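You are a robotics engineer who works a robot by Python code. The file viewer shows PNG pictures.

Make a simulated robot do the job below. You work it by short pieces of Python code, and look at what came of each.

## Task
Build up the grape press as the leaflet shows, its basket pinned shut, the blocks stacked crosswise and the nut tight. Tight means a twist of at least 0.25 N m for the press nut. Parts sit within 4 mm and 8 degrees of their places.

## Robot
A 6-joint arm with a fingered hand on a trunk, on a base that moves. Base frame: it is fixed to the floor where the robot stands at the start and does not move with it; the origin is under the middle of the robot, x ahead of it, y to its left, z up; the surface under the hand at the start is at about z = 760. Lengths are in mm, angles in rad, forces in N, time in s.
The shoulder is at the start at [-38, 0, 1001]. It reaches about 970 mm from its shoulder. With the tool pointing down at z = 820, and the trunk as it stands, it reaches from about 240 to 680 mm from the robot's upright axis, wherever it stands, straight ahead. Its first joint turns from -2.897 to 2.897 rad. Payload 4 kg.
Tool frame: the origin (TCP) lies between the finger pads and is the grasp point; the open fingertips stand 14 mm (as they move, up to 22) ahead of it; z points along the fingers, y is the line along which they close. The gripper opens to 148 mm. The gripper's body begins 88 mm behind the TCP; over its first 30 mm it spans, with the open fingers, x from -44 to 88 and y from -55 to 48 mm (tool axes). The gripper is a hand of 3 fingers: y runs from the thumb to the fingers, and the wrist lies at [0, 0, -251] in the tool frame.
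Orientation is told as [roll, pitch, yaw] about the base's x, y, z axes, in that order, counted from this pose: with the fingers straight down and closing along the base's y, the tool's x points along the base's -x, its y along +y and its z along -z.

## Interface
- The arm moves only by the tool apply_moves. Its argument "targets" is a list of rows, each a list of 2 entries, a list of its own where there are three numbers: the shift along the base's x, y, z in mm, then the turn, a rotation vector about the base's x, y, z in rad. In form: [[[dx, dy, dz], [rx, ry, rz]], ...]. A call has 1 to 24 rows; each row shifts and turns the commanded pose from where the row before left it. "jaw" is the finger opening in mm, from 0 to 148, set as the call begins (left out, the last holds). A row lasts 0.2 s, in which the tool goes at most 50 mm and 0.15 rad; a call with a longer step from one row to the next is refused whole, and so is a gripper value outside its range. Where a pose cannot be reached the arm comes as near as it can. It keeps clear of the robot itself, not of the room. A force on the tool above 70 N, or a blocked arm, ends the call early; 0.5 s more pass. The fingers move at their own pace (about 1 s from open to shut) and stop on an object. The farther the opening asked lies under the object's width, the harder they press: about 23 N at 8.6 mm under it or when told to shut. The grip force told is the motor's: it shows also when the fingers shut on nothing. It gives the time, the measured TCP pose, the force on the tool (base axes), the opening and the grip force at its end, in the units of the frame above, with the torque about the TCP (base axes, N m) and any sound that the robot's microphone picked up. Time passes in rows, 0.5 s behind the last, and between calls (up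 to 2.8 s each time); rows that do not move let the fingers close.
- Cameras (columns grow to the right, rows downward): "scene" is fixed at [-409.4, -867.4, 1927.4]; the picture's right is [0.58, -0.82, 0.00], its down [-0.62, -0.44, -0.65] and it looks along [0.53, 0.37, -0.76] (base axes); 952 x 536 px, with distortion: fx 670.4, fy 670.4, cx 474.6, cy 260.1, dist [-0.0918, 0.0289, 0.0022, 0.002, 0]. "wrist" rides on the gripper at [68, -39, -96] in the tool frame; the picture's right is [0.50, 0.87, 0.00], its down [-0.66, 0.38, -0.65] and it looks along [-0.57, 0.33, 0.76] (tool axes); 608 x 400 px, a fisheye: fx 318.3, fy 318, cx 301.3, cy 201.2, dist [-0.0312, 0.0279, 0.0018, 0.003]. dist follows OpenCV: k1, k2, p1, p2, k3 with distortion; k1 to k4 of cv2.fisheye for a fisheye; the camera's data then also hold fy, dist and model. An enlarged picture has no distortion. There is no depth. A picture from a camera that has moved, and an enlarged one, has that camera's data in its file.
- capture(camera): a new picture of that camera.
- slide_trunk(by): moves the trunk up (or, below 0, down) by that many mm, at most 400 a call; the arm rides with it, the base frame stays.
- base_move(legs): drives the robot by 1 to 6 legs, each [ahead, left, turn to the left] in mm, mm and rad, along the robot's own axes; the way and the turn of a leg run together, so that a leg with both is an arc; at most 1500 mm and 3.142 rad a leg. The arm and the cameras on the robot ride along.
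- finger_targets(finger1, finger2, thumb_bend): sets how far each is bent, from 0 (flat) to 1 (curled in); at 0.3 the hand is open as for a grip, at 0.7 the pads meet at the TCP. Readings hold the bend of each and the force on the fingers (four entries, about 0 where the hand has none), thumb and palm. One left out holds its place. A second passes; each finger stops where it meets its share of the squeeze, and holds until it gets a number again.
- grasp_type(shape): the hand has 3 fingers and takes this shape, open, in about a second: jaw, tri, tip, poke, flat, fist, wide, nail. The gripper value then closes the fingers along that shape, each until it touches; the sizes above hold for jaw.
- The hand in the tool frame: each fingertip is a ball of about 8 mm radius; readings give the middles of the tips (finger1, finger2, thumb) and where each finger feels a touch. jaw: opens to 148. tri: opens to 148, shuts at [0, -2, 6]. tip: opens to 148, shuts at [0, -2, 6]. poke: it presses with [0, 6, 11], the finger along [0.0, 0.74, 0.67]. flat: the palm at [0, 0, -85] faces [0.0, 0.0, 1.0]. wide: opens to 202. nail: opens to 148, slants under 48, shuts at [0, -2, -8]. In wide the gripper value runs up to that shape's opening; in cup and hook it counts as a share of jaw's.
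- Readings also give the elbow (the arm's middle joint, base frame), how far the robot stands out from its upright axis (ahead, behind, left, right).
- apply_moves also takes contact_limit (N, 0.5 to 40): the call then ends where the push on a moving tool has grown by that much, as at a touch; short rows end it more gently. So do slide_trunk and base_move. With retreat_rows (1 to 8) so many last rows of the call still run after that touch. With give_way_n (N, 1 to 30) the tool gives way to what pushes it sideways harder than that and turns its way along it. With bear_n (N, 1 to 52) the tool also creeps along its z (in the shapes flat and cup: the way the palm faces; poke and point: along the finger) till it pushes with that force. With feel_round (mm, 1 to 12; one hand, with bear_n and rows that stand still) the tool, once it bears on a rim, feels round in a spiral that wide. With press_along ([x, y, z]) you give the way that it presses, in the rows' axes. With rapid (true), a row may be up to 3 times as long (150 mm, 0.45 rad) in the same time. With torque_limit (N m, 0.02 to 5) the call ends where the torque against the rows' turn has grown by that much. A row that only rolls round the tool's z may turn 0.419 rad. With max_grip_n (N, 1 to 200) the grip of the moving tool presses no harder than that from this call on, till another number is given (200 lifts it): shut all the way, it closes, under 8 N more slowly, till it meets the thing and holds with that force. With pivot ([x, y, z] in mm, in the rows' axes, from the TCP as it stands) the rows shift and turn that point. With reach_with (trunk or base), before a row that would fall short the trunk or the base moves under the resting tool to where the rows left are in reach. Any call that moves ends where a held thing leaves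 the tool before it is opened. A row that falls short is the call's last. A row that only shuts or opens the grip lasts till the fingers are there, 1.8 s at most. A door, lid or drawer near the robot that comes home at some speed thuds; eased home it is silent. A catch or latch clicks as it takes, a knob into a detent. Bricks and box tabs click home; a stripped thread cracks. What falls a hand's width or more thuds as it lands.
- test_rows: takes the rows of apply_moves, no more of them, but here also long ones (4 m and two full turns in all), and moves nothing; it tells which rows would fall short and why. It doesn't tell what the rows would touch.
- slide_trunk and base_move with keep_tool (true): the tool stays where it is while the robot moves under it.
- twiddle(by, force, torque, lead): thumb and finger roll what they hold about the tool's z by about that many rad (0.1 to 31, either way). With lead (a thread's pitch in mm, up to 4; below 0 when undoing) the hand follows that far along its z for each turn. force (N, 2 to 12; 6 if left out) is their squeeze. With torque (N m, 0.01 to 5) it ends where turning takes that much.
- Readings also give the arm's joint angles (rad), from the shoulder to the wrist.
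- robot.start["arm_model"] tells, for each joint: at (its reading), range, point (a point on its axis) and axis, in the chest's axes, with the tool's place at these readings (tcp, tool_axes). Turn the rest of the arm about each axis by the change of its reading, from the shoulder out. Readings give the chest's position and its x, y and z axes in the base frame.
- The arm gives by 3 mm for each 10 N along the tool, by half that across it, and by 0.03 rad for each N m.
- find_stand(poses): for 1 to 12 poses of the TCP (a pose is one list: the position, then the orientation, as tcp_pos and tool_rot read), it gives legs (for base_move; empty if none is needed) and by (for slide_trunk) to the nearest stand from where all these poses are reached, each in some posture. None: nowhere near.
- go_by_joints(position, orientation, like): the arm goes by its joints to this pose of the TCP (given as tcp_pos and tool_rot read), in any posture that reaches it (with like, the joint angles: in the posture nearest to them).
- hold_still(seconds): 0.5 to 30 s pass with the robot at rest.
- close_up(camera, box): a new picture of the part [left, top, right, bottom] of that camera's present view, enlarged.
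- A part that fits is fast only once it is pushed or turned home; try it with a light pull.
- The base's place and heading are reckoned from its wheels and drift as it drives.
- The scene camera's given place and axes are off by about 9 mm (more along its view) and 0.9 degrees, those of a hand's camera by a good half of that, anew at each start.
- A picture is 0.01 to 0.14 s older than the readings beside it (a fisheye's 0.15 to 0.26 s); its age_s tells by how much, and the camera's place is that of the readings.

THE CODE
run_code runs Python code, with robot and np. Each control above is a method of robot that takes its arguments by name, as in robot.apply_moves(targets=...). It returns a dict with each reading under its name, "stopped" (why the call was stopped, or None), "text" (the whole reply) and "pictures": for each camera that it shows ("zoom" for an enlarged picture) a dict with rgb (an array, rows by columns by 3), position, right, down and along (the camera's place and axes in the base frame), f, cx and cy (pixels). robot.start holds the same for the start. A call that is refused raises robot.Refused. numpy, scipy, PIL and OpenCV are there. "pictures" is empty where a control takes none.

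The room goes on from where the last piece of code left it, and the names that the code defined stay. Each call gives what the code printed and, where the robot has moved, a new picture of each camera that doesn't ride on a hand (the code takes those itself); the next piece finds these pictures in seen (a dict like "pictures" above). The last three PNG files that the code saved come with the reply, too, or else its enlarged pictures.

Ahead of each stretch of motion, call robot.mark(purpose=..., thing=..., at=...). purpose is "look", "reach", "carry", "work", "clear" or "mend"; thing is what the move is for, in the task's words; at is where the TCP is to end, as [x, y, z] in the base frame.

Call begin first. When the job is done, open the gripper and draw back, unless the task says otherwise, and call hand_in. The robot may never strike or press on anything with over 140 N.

Request:
begin()

```text
The code runs in /workdir/runs/start0.
time: 0.0
tcp_pos: [440.0, 42.9, 1114.7]
tool_rot: [0.0, 0.0, -0.001]
contact_force: [-0.2, 0.5, 0.0]
moment: [0.04, -0.03, 0.01]
finger_gap: 148.0
finger_force: 0.0
shape: jaw
bend: [0.3, 0.3, 0.3]
finger forces: [0.0, 0.0, 0.1, 0.0, 0.0, 0.0]
fingertips: [[71.0, 41.2, 5.9], [-70.7, 40.5, 6.0], [0.3, -82.3, 5.2]]
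joint angles: [-0.11, 0.063, 0.0, 1.384, -0.021, 1.497, -1.463]
elbow: [93.7, 5.8, 1352.4]
trunk travel left (down, up): [-150.0, 167.0]
robot x, y, heading: [0.5, -0.0, -0.005]
stands out: [523.0, 316.0, 352.0, 260.0]
chest position: [-67.8, 0.3, 1006.7]
chest axes: [[0.9806, 0.0, -0.196], [0.0, 1.0, 0.0], [0.196, 0.0, 0.9806]]
at 0 s; pictures: scene
```

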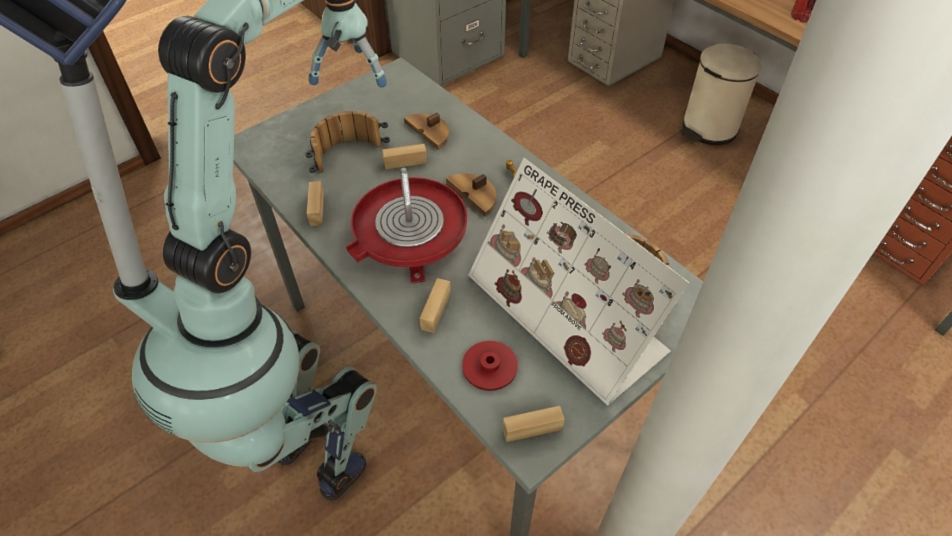

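```python
from PIL import Image
import json
print(robot.start.keys())
print(robot.start['arm_model'])
def save(p,name):
    Image.fromarray(np.asarray(p['rgb']).astype(np.uint8)).save(name)
r=robot.close_up(camera='scene',box=[460,150,700,410])
print(r['text']); print({k:(v if k!='rgb' else v.shape) for k,v in r['pictures']['zoom'].items()})
save(r['pictures']['zoom'],'leaf.png')
r=robot.capture(camera='wrist')
print({k:(v if k!='rgb' else v.shape) for k,v in r['pictures']['wrist'].items()})
save(r['pictures']['wrist'],'w.png')
r=robot.close_up(camera='scene',box=[280,90,540,300])
save(r['pictures']['zoom'],'parts.png')
```

```text
dict_keys(['stopped', 'text', 'time', 'tcp_pos', 'tool_rot', 'contact_force', 'moment', 'finger_gap', 'finger_force', 'shape', 'bend', 'finger forces', 'fingertips', 'joint angles', 'elbow', 'trunk travel left (down, up)', 'robot x, y, heading', 'stands out', 'chest position', 'chest axes', 'pictures', 'arm_model'])
{'at': [-0.10926, 0.06301, 0.0, 1.38422, -0.02147, 1.49802, -1.46224], 'range': [[-2.86234, 2.86234], [-1.46608, 2.05949], [0.0, 0.0], [0.03491, 2.56563], [-2.86234, 2.86234], [-2.00713, 2.00713], [-3.00197, 3.00197]], 'point': [[30.0, 0.0, -167.5], [30.0, 0.0, 0.0], [37.0, 0.8, 112.1], [91.1, 6.7, 371.3], [195.6, 18.1, 422.6], [427.4, 43.6, 451.6], [441.1, 43.6, 383.0]], 'axis': [[0.0, 0.0, -1.0], [-0.109, 0.994, 0.0], [0.0, 0.0, 0.0], [-0.109, 0.994, 0.0], [0.9865, 0.1081, 0.1233], [-0.1063, 0.9941, -0.0213], [0.1963, 0.0, -0.9805]], 'slides': [False, False, False, False, False, False, False], 'tcp': [476.6, 43.6, 205.8], 'tool_axes': [[-0.9805, 0.0, -0.1963], [0.0, 1.0, 0.0], [0.1963, 0.0, -0.9805]]}
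2.04 times; it has an f, cx and cy of its own
{'position': array([-409.4, -867.4, 1927.4]), 'right': array([ 0.5773, -0.8165,  0.    ]), 'down': array([-0.6224, -0.4401, -0.6473]), 'along': array([ 0.5285,  0.3737, -0.7622]), 'f': 1367.4, 'cx': 258.4, 'cy': 227.6, 'age_s': 0.094, 'rgb': (537, 952, 3)}
{'position': array([ 373.4,    4.6, 1212.1]), 'right': array([-0.4994,  0.8663, -0.    ]), 'down': array([0.656 , 0.3782, 0.6532]), 'along': array([ 0.5659,  0.3262, -0.7572]), 'f': 318.3, 'cx': 301.3, 'cy': 201.2, 'fy': 318.0, 'dist': array([-0.0312,  0.0279,  0.0018,  0.003 ]), 'model': 'fisheye', 'age_s': 0.218, 'rgb': (400, 608, 3)}
at 0 s; pictures: leaf.png, w.png, parts.png
```

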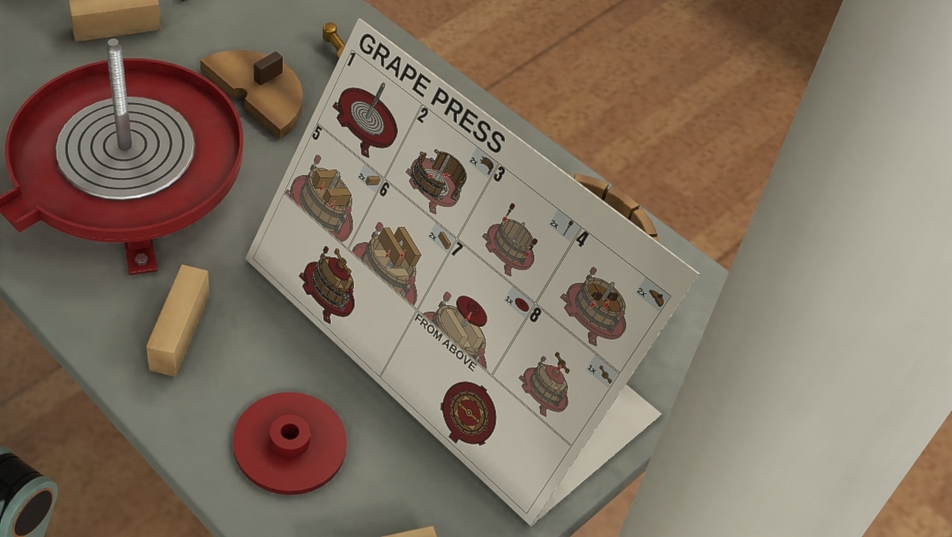

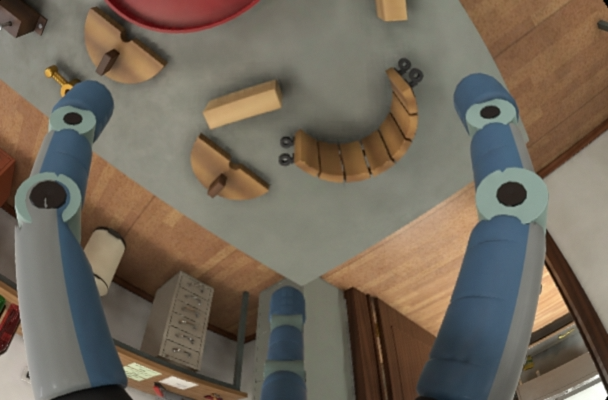

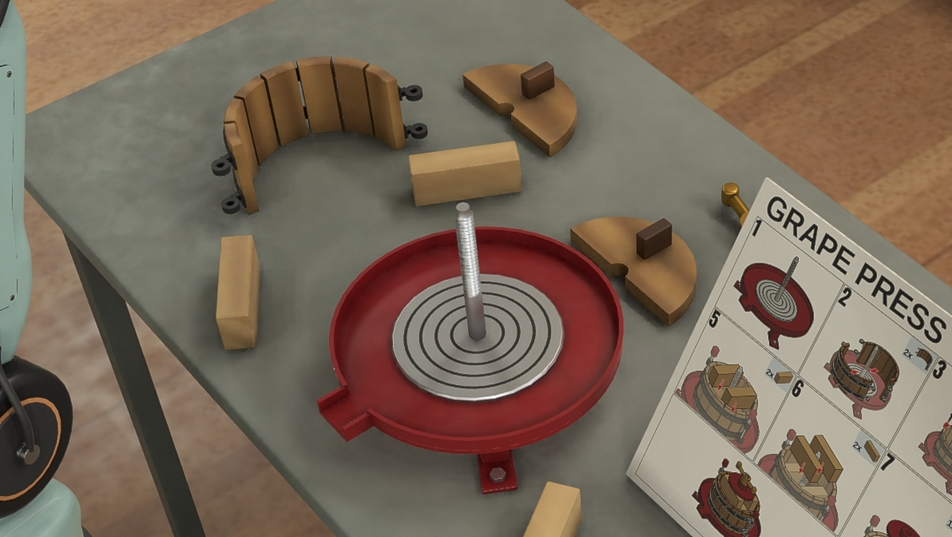

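```python
r=robot.close_up(camera='scene',box=[480,180,600,260]); save(r['pictures']['zoom'],'l1.png');print(r['text'])
r=robot.close_up(camera='scene',box=[570,235,690,325]); save(r['pictures']['zoom'],'l2.png')
r=robot.close_up(camera='scene',box=[480,225,600,320]); save(r['pictures']['zoom'],'l3.png')
```

```text
6.67 times; it has an f, cx and cy of its own
at 0 s; pictures: l1.png, l2.png, l3.png
```

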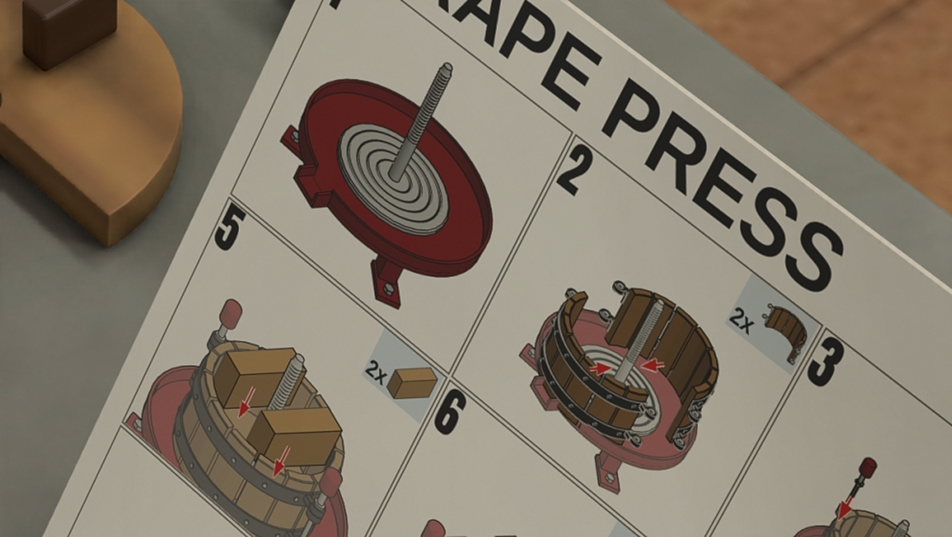

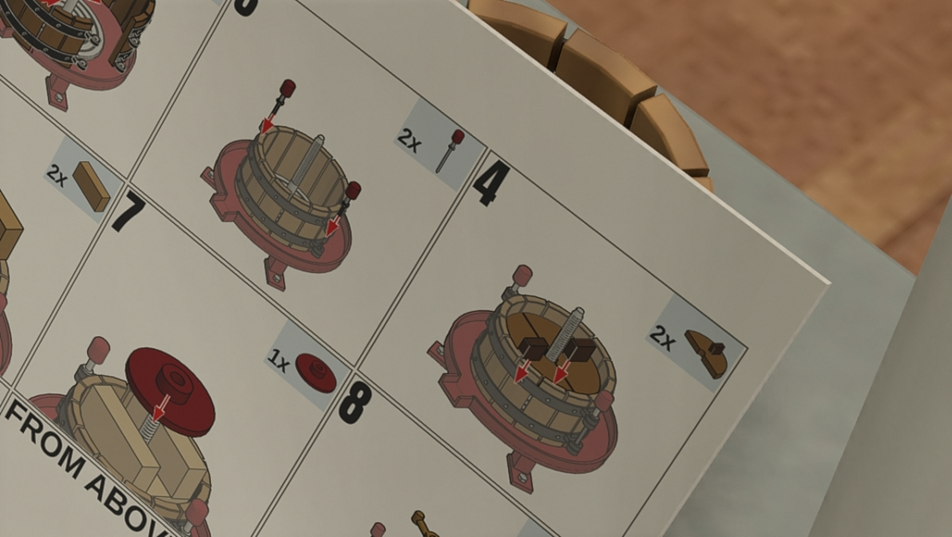

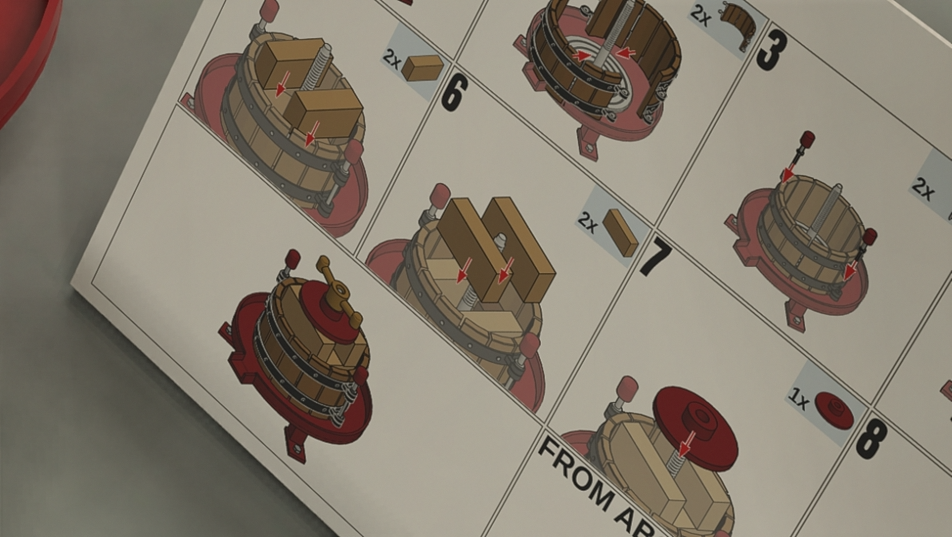

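```python
r=robot.close_up(camera='scene',box=[535,285,655,375]); save(r['pictures']['zoom'],'l1.png');print(r['text'])
r=robot.close_up(camera='scene',box=[535,205,625,285]); save(r['pictures']['zoom'],'l2.png')
r=robot.close_up(camera='scene',box=[485,255,565,315]); save(r['pictures']['zoom'],'l3.png')
```

```text
5.91 times; it has an f, cx and cy of its own
at 0 s; pictures: l1.png, l2.png, l3.png
```

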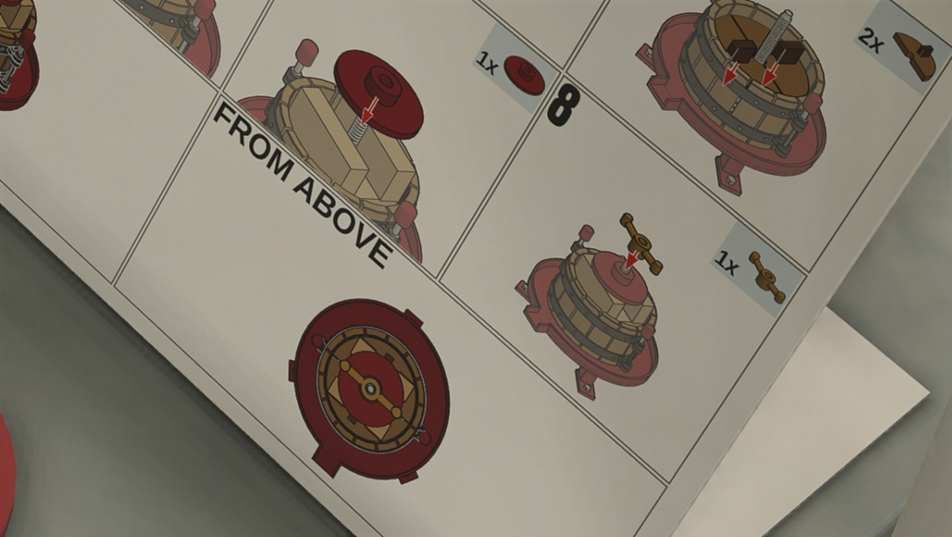

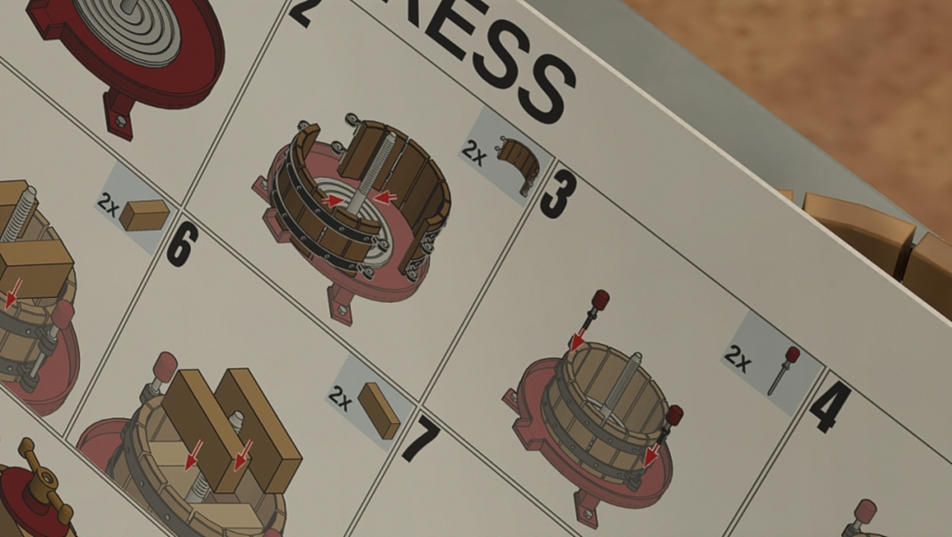

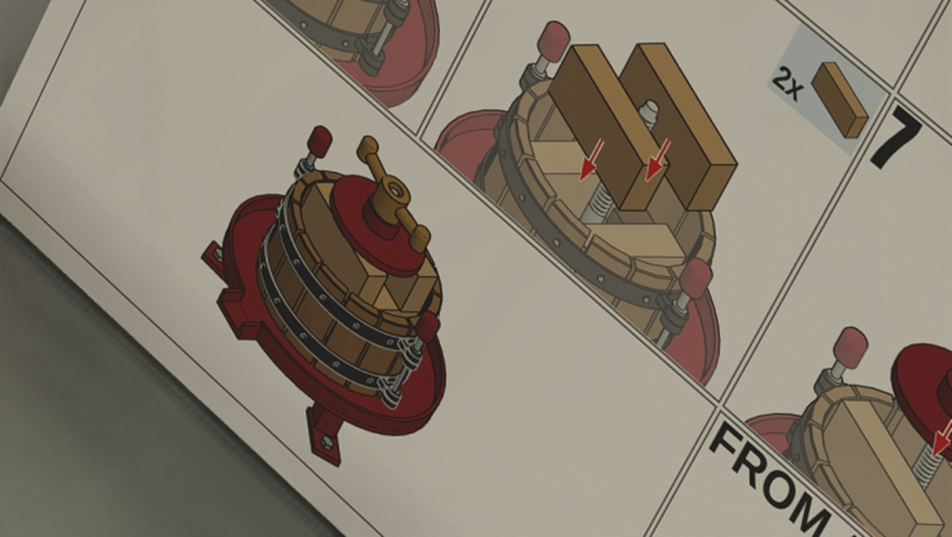

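```python
import cv2
def ray(p,u,v):
    if p.get('model')=='fisheye':
        K=np.array([[p['f'],0,p['cx']],[0,p['fy'],p['cy']],[0,0,1.]])
        x,y=cv2.fisheye.undistortPoints(np.array([[[u,v]]],float),K,np.array(p['dist'],float)[:4])[0,0]
    elif 'dist' in p and p['dist'] is not None:
        K=np.array([[p['f'],0,p['cx']],[0,p.get('fy',p['f']),p['cy']],[0,0,1.]])
        x,y=cv2.undistortPoints(np.array([[[u,v]]],float),K,np.array(p['dist'],float))[0,0]
    else:
        x=(u-p['cx'])/p['f']; y=(v-p['cy'])/p['f']
    d=x*np.array(p['right'])+y*np.array(p['down'])+np.array(p['along'])
    return np.array(p['position'],float),d/np.linalg.norm(d)
def onz(p,u,v,z):
    o,d=ray(p,u,v); return o+d*(z-o[2])/d[2]
def proj(p,P):
    P=np.atleast_2d(np.array(P,float))
    R=np.array([p['right'],p['down'],p['along']]); c=(P-np.array(p['position']))@R.T
    if p.get('model')=='fisheye':
        r=np.hypot(c[:,0],c[:,1]); th=np.arctan2(r,c[:,2]); k=p['dist']
        td=th*(1+k[0]*th**2+k[1]*th**4+k[2]*th**6+k[3]*th**8); s=td/np.maximum(r,1e-9)
        return np.stack([p['f']*c[:,0]*s+p['cx'],p['fy']*c[:,1]*s+p['cy']],1)
    x=c[:,0]/c[:,2]; y=c[:,1]/c[:,2]
    if 'dist' in p and p['dist'] is not None:
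        k1,k2,p1,p2,k3=p['dist']; r2=x*x+y*y; s=1+k1*r2+k2*r2**2+k3*r2**3
        x,y=x*s+2*p1*x*y+p2*(r2+2*x*x), y*s+p1*(r2+2*y*y)+2*p2*x*y
    return np.stack([p['f']*x+p['cx'],p.get('fy',p['f'])*y+p['cy']],1)
def tri(obs):
    A=np.zeros((3,3));b=np.zeros(3);L=[]
    for p,u,v in obs:
        o,d=ray(p,u,v); M=np.eye(3)-np.outer(d,d); A+=M; b+=M@o; L.append((o,M))
    X=np.linalg.solve(A,b); return X,[round(float(np.linalg.norm(M@(X-o))),1) for o,M in L]
def cu(cam,box,name=None):
    p=robot.close_up(camera=cam,box=box)['pictures']['zoom']
    if name: save(p,name)
    return p
S0=robot.start['pictures']['scene']
print({k:(v if k!='rgb' else v.shape) for k,v in S0.items()})
W0=robot.capture(camera='wrist')['pictures']['wrist']
# leaflet rectification via mosaic
pl=cu('scene',[460,150,700,410])
src=np.array([[359,18],[699,272],[531,524],[246,260]],float)
Wd,Hd=1800,1400
H=cv2.getPerspectiveTransform(np.float32([[0,0],[Wd,0],[Wd,Hd],[0,Hd]]),np.float32(src))
out=np.zeros((Hd,Wd,3),np.uint8)
for bx in [(x,y) for y in (150,215,280,335) for x in (460,580)]:
    p=cu('scene',[bx[0],bx[1],bx[0]+140,bx[1]+80])
    s=p['f']/pl['f']
    A=np.array([[s,0,p['cx']-s*pl['cx']],[0,s,p['cy']-s*pl['cy']],[0,0,1]])
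    w=cv2.warpPerspective(p['rgb'],A@H,(Wd,Hd),flags=cv2.INTER_CUBIC|cv2.WARP_INVERSE_MAP)
    m=cv2.warpPerspective(np.ones(p['rgb'].shape[:2],np.uint8),A@H,(Wd,Hd),flags=cv2.INTER_NEAREST|cv2.WARP_INVERSE_MAP)
    m=cv2.erode(m,np.ones((7,7),np.uint8))
    out[m>0]=w[m>0]
Image.fromarray(out).save('rect.png')
a=cu('wrist',[0,0,180,120],'w1.png')
b=cu('wrist',[180,40,440,210],'w2.png')
```

```text
{'position': array([-409.4, -867.4, 1927.4]), 'right': array([ 0.5773, -0.8165,  0.    ]), 'down': array([-0.6224, -0.4401, -0.6473]), 'along': array([ 0.5285,  0.3737, -0.7622]), 'f': 670.4, 'cx': 474.6, 'cy': 260.1, 'fy': 670.4, 'dist': array([-0.0918,  0.0289,  0.0022,  0.002 ,  0.    ]), 'model': 'radial', 'age_s': 0.094, 'rgb': (536, 952, 3)}
at 0 s; pictures: rect.png, w1.png, w2.png
```

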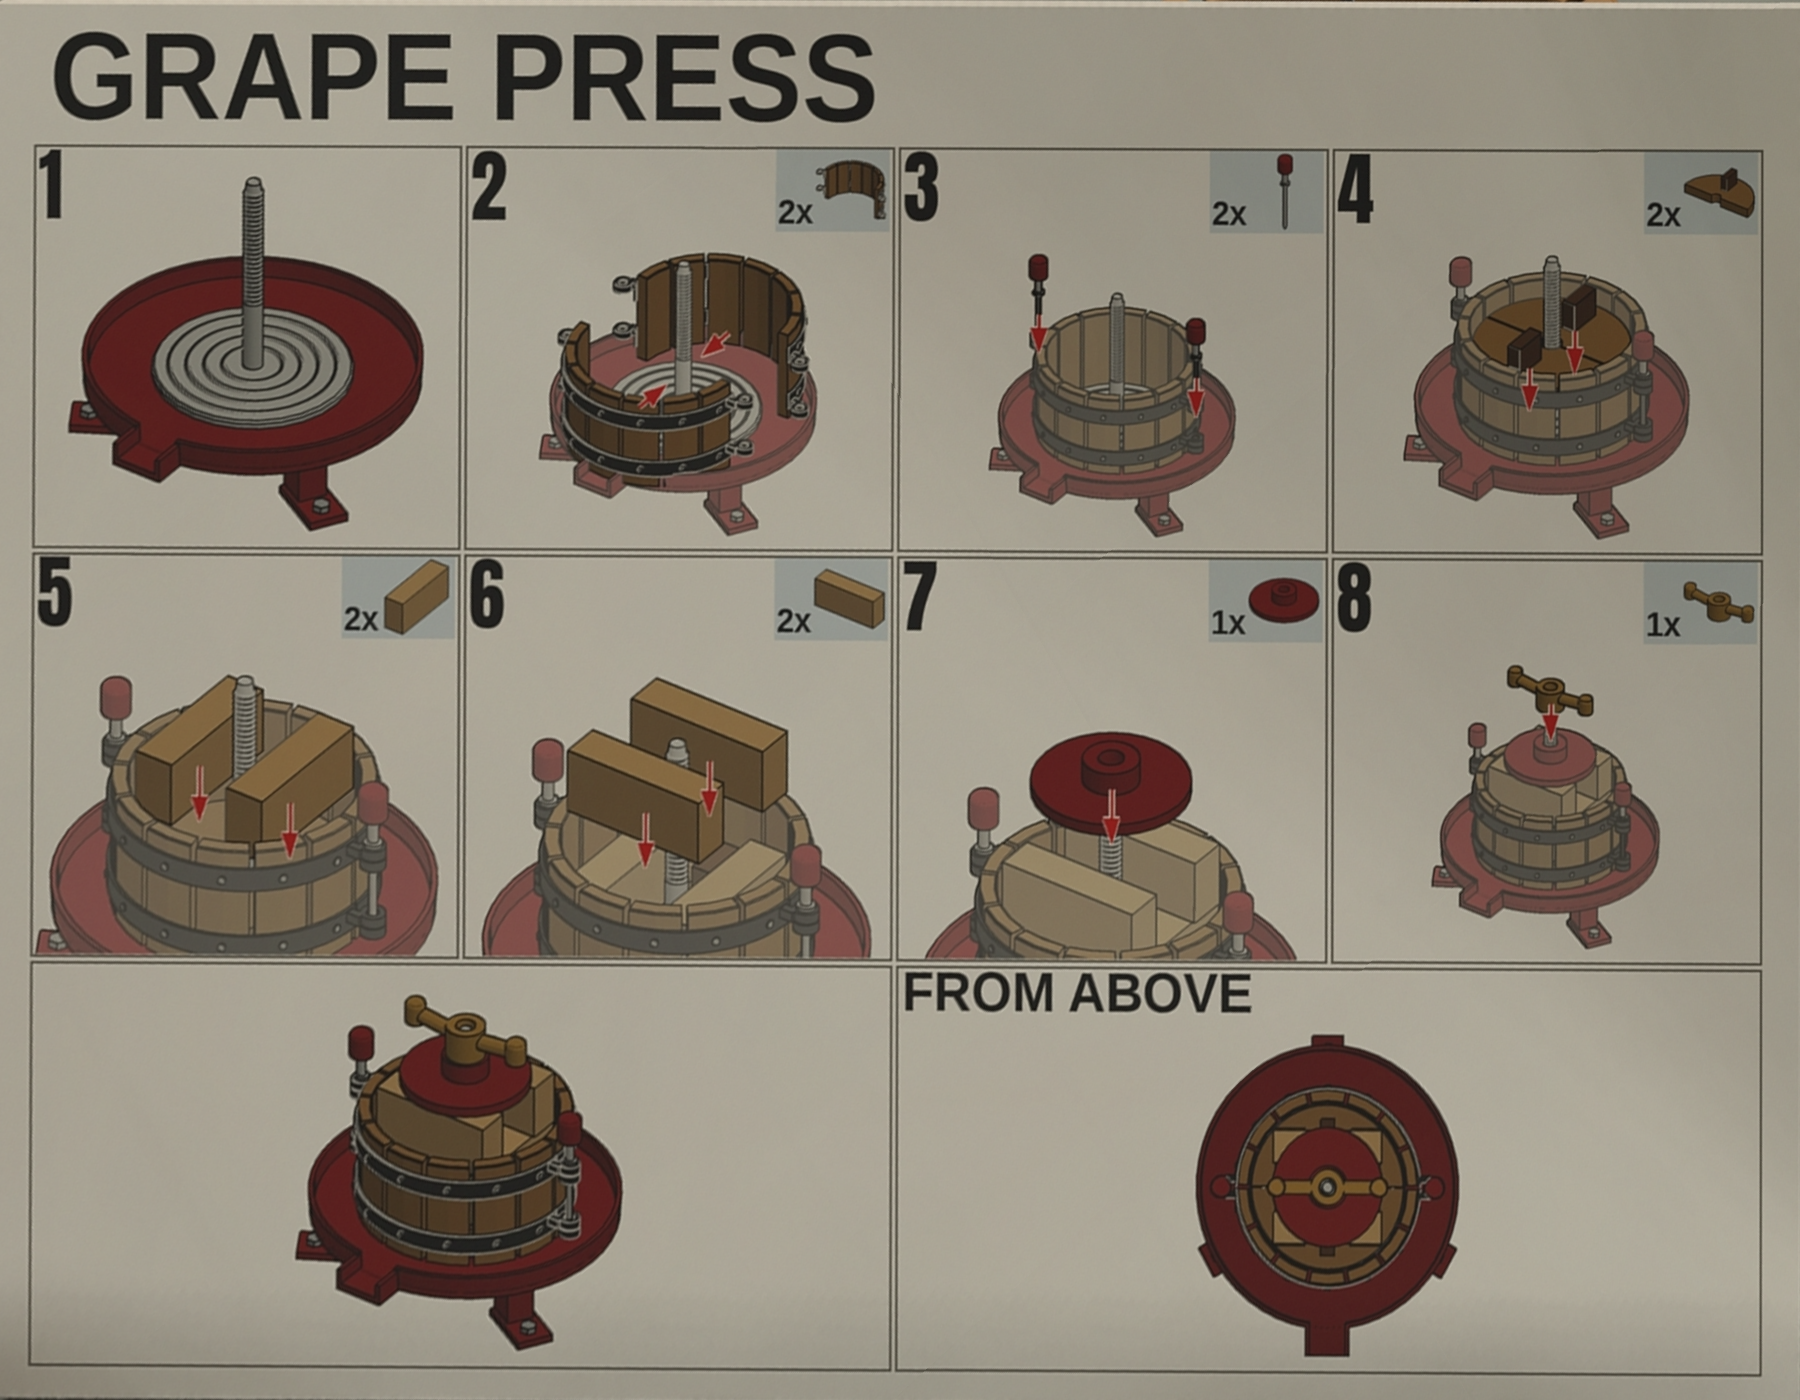

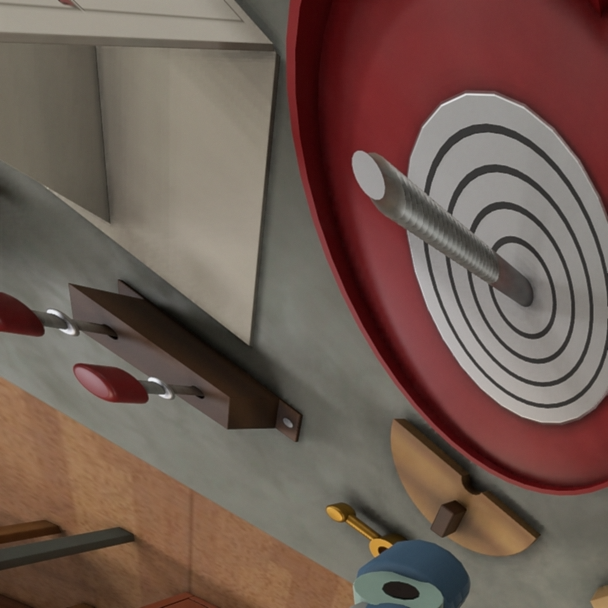

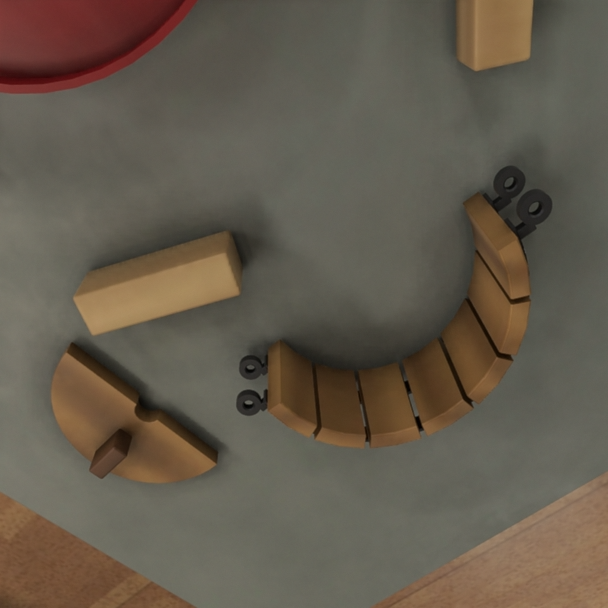

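```python
print({k:(v if k!='rgb' else v.shape) for k,v in a.items()})
print({k:(v if k!='rgb' else v.shape) for k,v in b.items()})
ps=cu('scene',[280,90,540,300])
print('spindle top',tri([(ps,463,207),(a,368,175)]))
print('spindle foot',tri([(ps,477,333),(a,518,289)]))
print('boardA corner',tri([(ps,463,73),(b,217,462)]), tri([(ps,550,142),(b,72,344)]))
print('eye',tri([(ps,413,92),(b,249,402)]),tri([(ps,418,130),(b,252,366)]),tri([(ps,221,164),(b,535,206)]),tri([(ps,232,203),(b,509,181)]))
for n,(u,v) in dict(tab_nl=(233,138),tab_fl=(400,58),tab_nr=(529,488),tab_fr=(702,282),leafBL=(469,275),leafBR=(608,404),leafback=(670,351),plate=(490,366),b3=(435,308),b4=(533,428)).items():
    print(n,onz(S0,u,v,760).round())
print(onz(a,340,512,780), onz(a,288,421,763))
```

```text
{'position': array([ 373.4,    4.6, 1212.1]), 'right': array([-0.4994,  0.8663, -0.    ]), 'down': array([0.656 , 0.3782, 0.6532]), 'along': array([ 0.5659,  0.3262, -0.7572]), 'f': 325.5, 'cx': 697.8, 'cy': 697.8, 'age_s': 0.218, 'rgb': (608, 608, 3)}
{'position': array([ 373.4,    4.6, 1212.1]), 'right': array([-0.4994,  0.8663, -0.    ]), 'down': array([0.656 , 0.3782, 0.6532]), 'along': array([ 0.5659,  0.3262, -0.7572]), 'f': 628.6, 'cx': 280.6, 'cy': 484.7, 'age_s': 0.218, 'rgb': (608, 608, 3)}
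spindle top (array([ 370.71363264, -139.44863904,  981.25220687]), [6.1, 6.1])
spindle foot (array([ 371.31858022, -141.99112559,  831.2452074 ]), [7.8, 7.8])
boardA corner (array([662.74472444, 117.39444223, 822.6785015 ]), [5.2, 5.2]) (array([633.21839635, -15.64199971, 809.3743189 ]), [0.8, 0.8])
eye (array([576.13065819, 104.19191856, 860.0099923 ]), [7.6, 7.6]) (array([579.04006427, 106.41798385, 807.82672777]), [7.7, 7.7]) (array([394.36449645, 193.97161916, 839.9582148 ]), [9.1, 9.1]) (array([394.74878011, 192.36691637, 790.63453584]), [8.9, 8.9])
tab_nl [376. 505. 760.]
tab_fl [941. 373. 760.]
tab_nr [  20. -682.  760.]
tab_fr [ 642. -748.  760.]
leafBL [ 357. -310.  760.]
leafBR [ 250. -718.  760.]
leafback [ 432. -766.  760.]
plate [ 189. -482.  760.]
b3 [ 240. -304.  760.]
b4 [ 124. -626.  760.]
[ 656.50802413 -317.33552251  780.        ] [ 591.26154008 -366.97545409  763.        ]
at 0 s; pictures: 023_zoom.png
```

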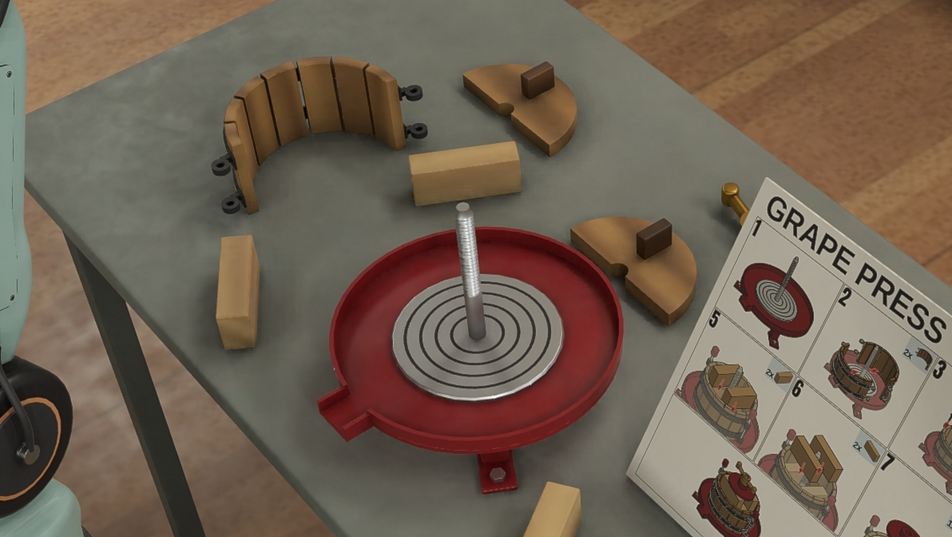

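```python
h=cu('scene',[270,0,430,95],'l1.png')
sA=cu('scene',[295,100,405,180],'l2.png')
sP=cu('scene',[335,160,480,290],'l3.png')
tips=np.array(robot.start['fingertips']); R0=np.diag([-1,1,-1.])
tw=np.array(robot.start['tcp_pos'])+tips@R0.T
print(tw, proj(h,tw), proj(W0,tw))
```

```text
[[ 369.    84.1 1108.8]
 [ 510.7   83.4 1108.7]
 [ 439.7  -39.4 1109.5]] [[314.45633962 464.18052818]
 [558.30105066 298.87310863]
 [675.32133576 483.31262733]] [[487.2135336   95.88798642]
 [300.78405858 290.16961849]
 [113.95052897  95.65011052]]
at 0 s; pictures: l1.png, l2.png, l3.png
```

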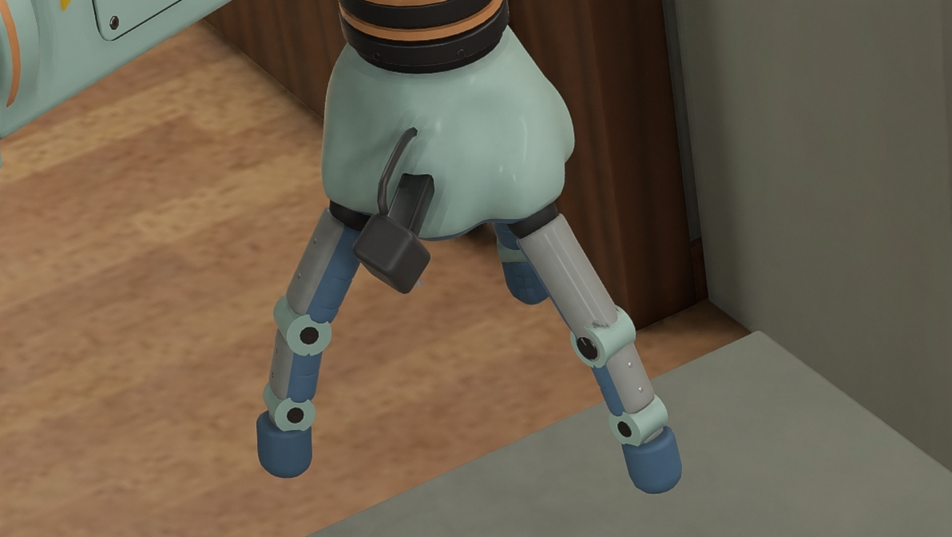

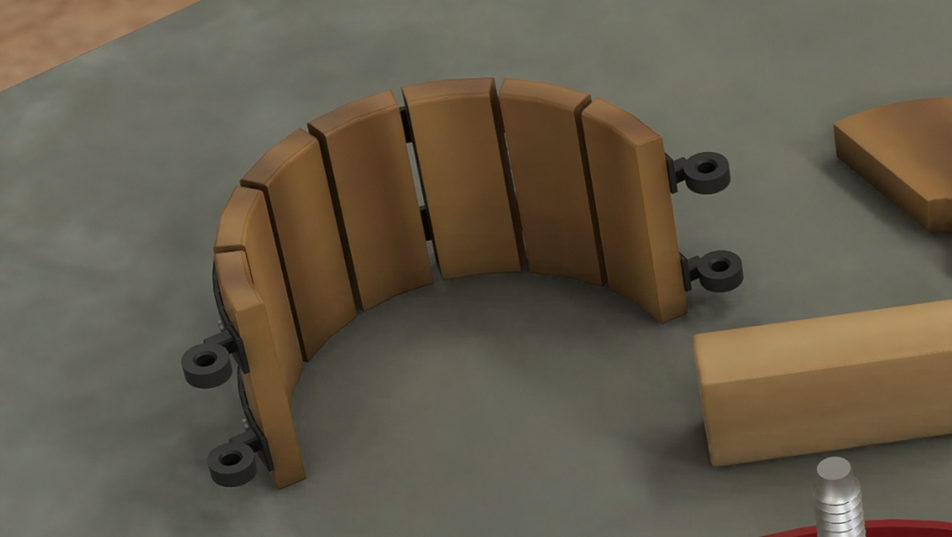

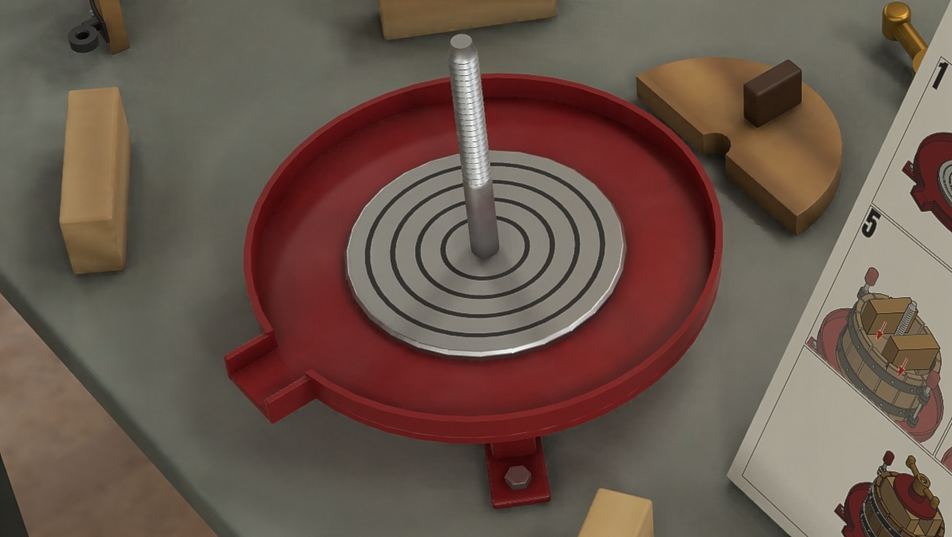

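```python
sB=cu('scene',[615,215,695,285],'l1.png')
for uv in [(632,236),(645,241),(657,249),(666,260)]: print(onz(S0,*uv,840).round())
for uv in [(523,158),(688,281)]:
    print([onz(S0,*uv,z).round().tolist() for z in (950,1000,1050)])
def P(x,y,z,yaw): return [x,y,z,0,0,yaw]
sets={'A':[P(515,220,830,2.7)],'board':[P(690,60,785,-1.5)],'B':[P(640,-560,830,-1.0),P(640,-560,1000,-1.0)],'pins':[P(580,-430,900,-1.5),P(580,-430,1000,-1.5)],'nut':[P(650,-290,780,-1.5)],'b4':[P(124,-626,785,-1.5)],'press':[P(290,-115,880,-1.87),P(450,-165,880,-1.87),P(370,-140,1020,-1.87)]}
for k,v in sets.items(): print(k,robot.find_stand(poses=v)['text'])
print(robot.find_stand(poses=sum(sets.values(),[]))['text'])
print(robot.find_stand(poses=sum([sets[k] for k in ('B','pins','nut','b4','press')],[]))['text'])
```

```text
[ 602. -577.  840.]
[ 605. -607.  840.]
[ 599. -639.  840.]
[ 582. -668.  840.]
[[571.0, -305.0, 950.0], [521.0, -333.0, 1000.0], [471.0, -362.0, 1050.0]]
[[458.0, -745.0, 950.0], [413.0, -751.0, 1000.0], [369.0, -757.0, 1050.0]]
A legs: [[75.0, 0.0, 0.0]]
by: 0.0
board legs: [[150.0, 75.0, 0.0]]
by: 0.0
B legs: [[1125.0, -300.0, 0.0]]
by: 0.0
pins legs: [[75.0, -150.0, 0.0]]
by: 100.0
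nut legs: [[150.0, -75.0, 0.0]]
by: -100.0
b4 legs: [[0.0, -75.0, 0.0]]
by: 0.0
press legs: []
by: 0.0
legs: None
by: None
legs: None
by: None
at 0 s; pictures: scene, l1.png
```

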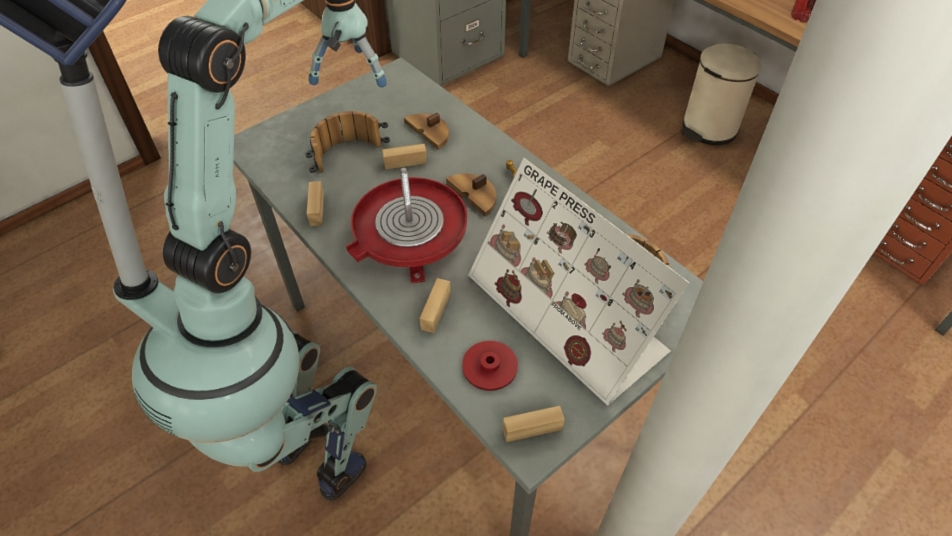

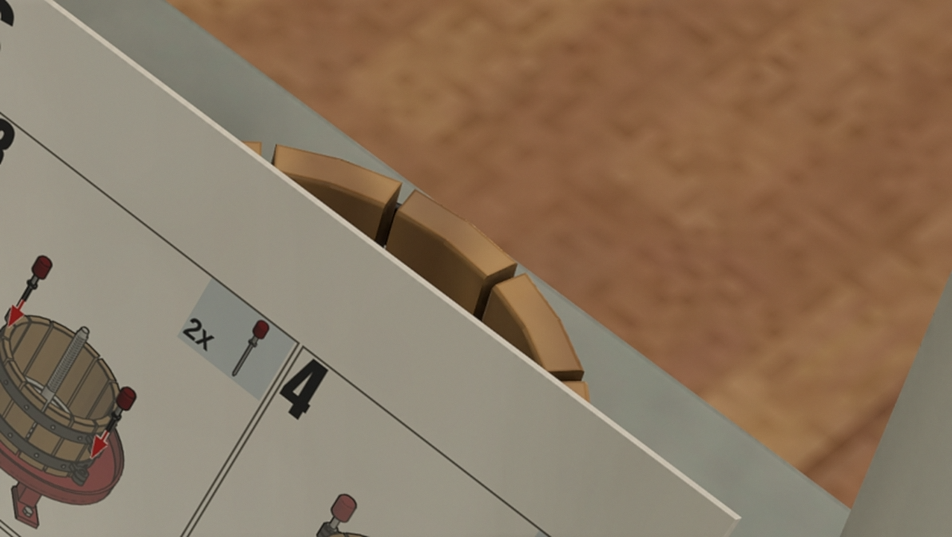

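```python
from scipy.spatial.transform import Rotation as Rot
import pickle
R0=np.diag([-1,1,-1.])
def Rof(rpy): return Rot.from_euler('xyz',rpy).as_matrix()@R0
def Ryaw(deg): return Rof([0,0,np.radians(deg)])
st={'r':robot.start}
def upd(r):
    st['r']=r; return r
def pos(): return np.array(st['r']['tcp_pos'],float)
def rot(): return Rof(st['r']['tool_rot'])
def show(r=None,extra=()):
    r=r or st['r']
    print('t',r['time'],'stop',r['stopped'],'pos',r['tcp_pos'],'rot deg',np.degrees(r['tool_rot']).round(1),'F',r['contact_force'],'M',r['moment'],'gap',r['finger_gap'],'gf',r['finger_force'])
    for k in extra: print('  ',k,r.get(k))
    known={'time','tcp_pos','tool_rot','contact_force','moment','finger_gap','finger_force','shape','bend','finger forces','fingertips','joint angles','elbow','trunk travel left (down, up)','robot x, y, heading','stands out','chest position','chest axes'}
    for ln in r['text'].split('\n'):
        if ln.split(':')[0] not in known: print('   >',ln)
def seg(dp,rv=(0,0,0),v=45,w=0.145):
    dp=np.array(dp,float); rv=np.array(rv,float)
    n=int(max(1,np.ceil(np.linalg.norm(dp)/v),np.ceil(np.linalg.norm(rv)/w)))
    return [[(dp/n).tolist(),(rv/n).tolist()] for _ in range(n)]
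def go(rows,**kw):
    r=None
    for i in range(0,len(rows),24):
        r=upd(robot.apply_moves(targets=rows[i:i+24],**kw))
        if r['stopped']: break
    return r
PIC={}
def snap(name,cam='wrist'):
    p=robot.capture(camera=cam)['pictures'][cam]; p['state']={k:st['r'][k] for k in ('tcp_pos','tool_rot','fingertips','robot x, y, heading')}
    PIC[name]=p; return p
W0['state']={k:robot.start[k] for k in ('tcp_pos','tool_rot','fingertips','robot x, y, heading')}
PIC['W0']=W0
print(robot.test_rows(targets=[[[75,177,-180],[0,0,-3.6]],[[0,0,-110],[0,0,0]],[[0,0,130],[0,0,0]],[[-250,-330,0],[0,0,1.73]],[[0,0,-70],[0,0,0]]])['text'])
# half A from the scene
for uv in [(238,308),(260,303),(640,145),(661,138),(450,92)]:
    print(uv,onz(sA,*uv,840).round(1))
for uv in [(280,488),(305,480),(663,322),(687,314)]:
    print(uv,onz(sA,*uv,760).round(1))
```

```text
every row is in reach
fingertips at the last pose, as now bent (base frame): [[326.0, -54.0, 879.0], [284.0, -189.0, 879.0], [187.0, -85.0, 879.0]]
(238, 308) [418.8 214.3 840. ]
(260, 303) [425.8 209.5 840. ]
(640, 145) [582.8 154.3 840. ]
(661, 138) [591.  150.4 840. ]
(450, 92) [564.6 238.8 840. ]
(280, 488) [410.2 203.6 760. ]
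(305, 480) [419.3 198.8 760. ]
(663, 322) [573.6 146.  760. ]
(687, 314) [583.1 141.2 760. ]
at 0 s; pictures: scene
```

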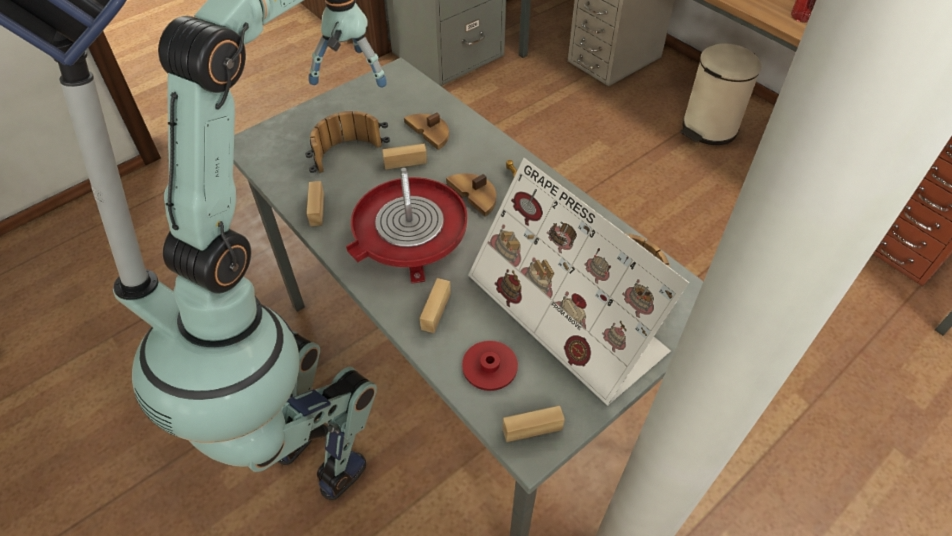

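```python
robot.mark(purpose='reach',thing='first basket half',at=[522,248,835])
cmd={'p':np.array([440,42.9,1114.7]),'yaw':0.0}
def mv(p=None,yaw=None,v=45,w=0.145,**kw):
    p=cmd['p'] if p is None else np.array(p,float); yaw=cmd['yaw'] if yaw is None else yaw
    r=go(seg(p-cmd['p'],[0,0,np.radians(yaw-cmd['yaw'])],v,w),**kw)
    cmd['p']=p.copy(); cmd['yaw']=yaw
    if r['stopped']: cmd['p']=pos()
    return r
show(mv([462,95,1085],-75))
W1=snap('W1'); save(W1,'w.png')
PIC['W1a']=cu('wrist',[200,0,420,140],'w1.png')
PIC['W1b']=cu('wrist',[200,140,400,300],'w2.png')
```

```text
t 2.5 stop None pos [463.2, 95.3, 1085.0] rot deg [  0.1   0.  -75. ] F [0.3, -0.1, 0.6] M [0.01, 0.01, -0.01] gap 148.0 gf 0.1
   > joints allow a turn about the tool's z of: [2.967, -2.967]
at 2 s; pictures: scene, w.png, w1.png, w2.png
```

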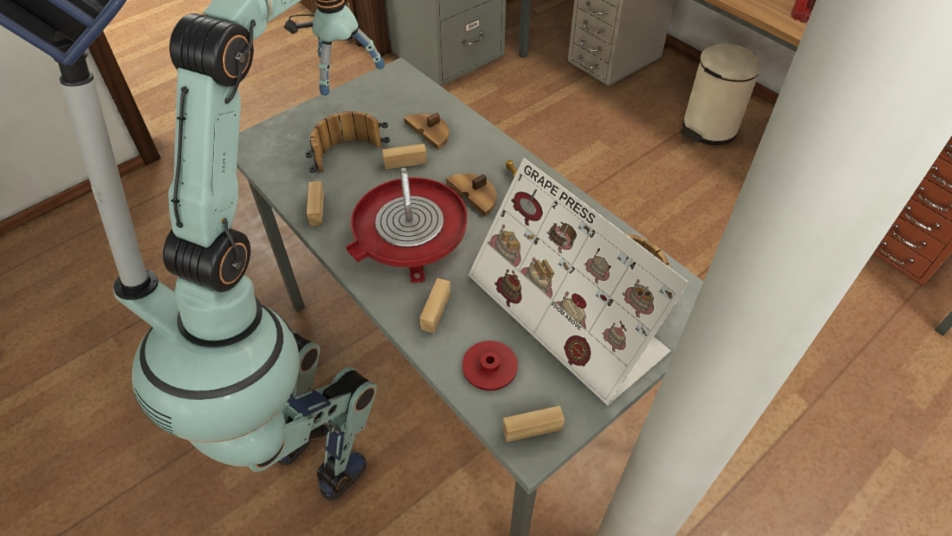

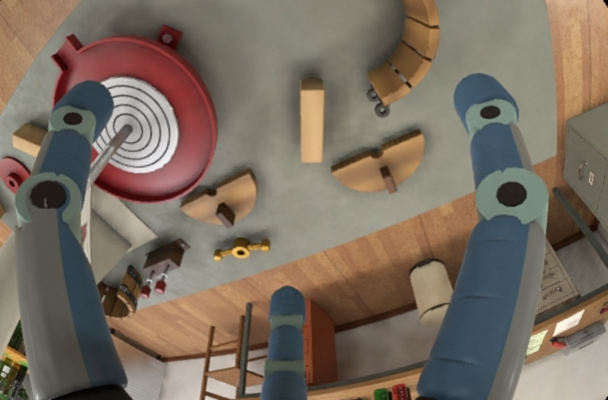

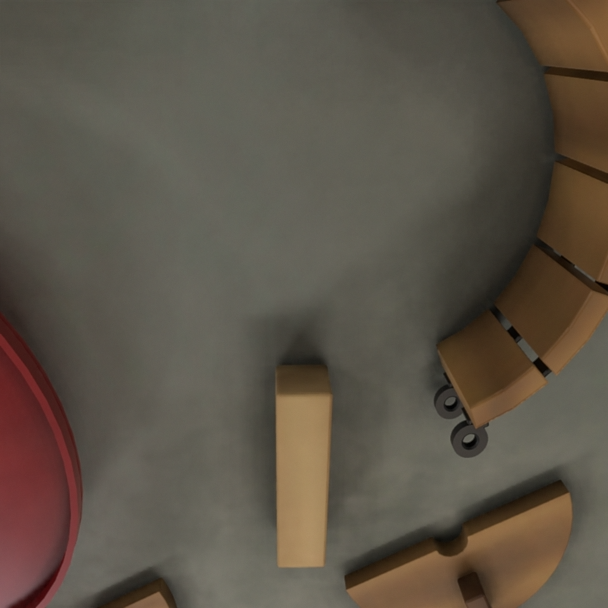

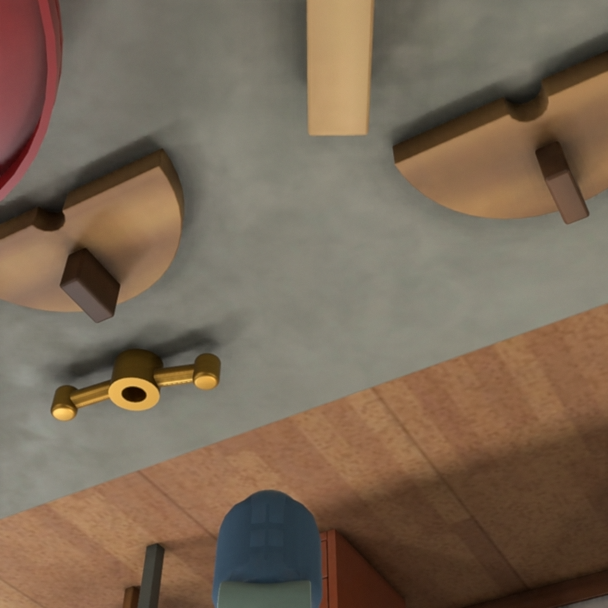

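```python
def camnow(cam):
    if cam=='scene': return S0
    return robot.capture(camera='wrist')['pictures']['wrist']
def look(P,half,cam='wrist',name=None,size=800,key=None,base=None):
    """re-aimed enlarged view around the 3D point P, half = half width in mm"""
    c=base or camnow(cam); o=np.array(c['position']); P=np.array(P,float)
    d=P-o; L=np.linalg.norm(d); d/=L
    if cam=='scene': r=np.cross(d,[0,0,1.])
    else:
        r=-np.array(c['right']); r=r-d*(r@d)
        if abs(d[2])<0.9: r=np.cross(d,[0,0,1.])
    r/=np.linalg.norm(r); dn=np.cross(d,r)
    pts=[P+half*(i*r+j*dn) for i in (-1,0,1) for j in (-1,0,1)]
    uv=proj(c,pts); Hh,Ww=c['rgb'].shape[:2]
    box=[max(0,uv[:,0].min()),max(0,uv[:,1].min()),min(Ww,uv[:,0].max()),min(Hh,uv[:,1].max())]
    z=cu(cam,[int(box[0]),int(box[1]),int(np.ceil(box[2])),int(np.ceil(box[3]))])
    f=size/2*L/half
    Rz=np.array([z['right'],z['down'],z['along']]); Rv=np.array([r,dn,d])
    Kz=np.array([[z['f'],0,z['cx']],[0,z['f'],z['cy']],[0,0,1]]); Kv=np.array([[f,0,size/2],[0,f,size/2],[0,0,1]])
    img=cv2.warpPerspective(z['rgb'],Kz@Rz@Rv.T@np.linalg.inv(Kv),(size,size),flags=cv2.INTER_CUBIC|cv2.WARP_INVERSE_MAP)
    v=dict(rgb=img,position=np.array(z['position']),right=r,down=dn,along=d,f=f,cx=size/2,cy=size/2,cam=cam,Rc=Rz,state={k:st['r'][k] for k in ('tcp_pos','tool_rot','fingertips','robot x, y, heading')})
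    if name: save(v,name)
    if key: PIC[key]=v
    return v
look([370,-140,860],170,name='l1.png',key='W1press')
look([550,-520,830],170,name='l2.png',key='W1B')
look([600,-10,780],200,name='l3.png',key='W1mid')
```

```text
at 2 s; pictures: l1.png, l2.png, l3.png
```

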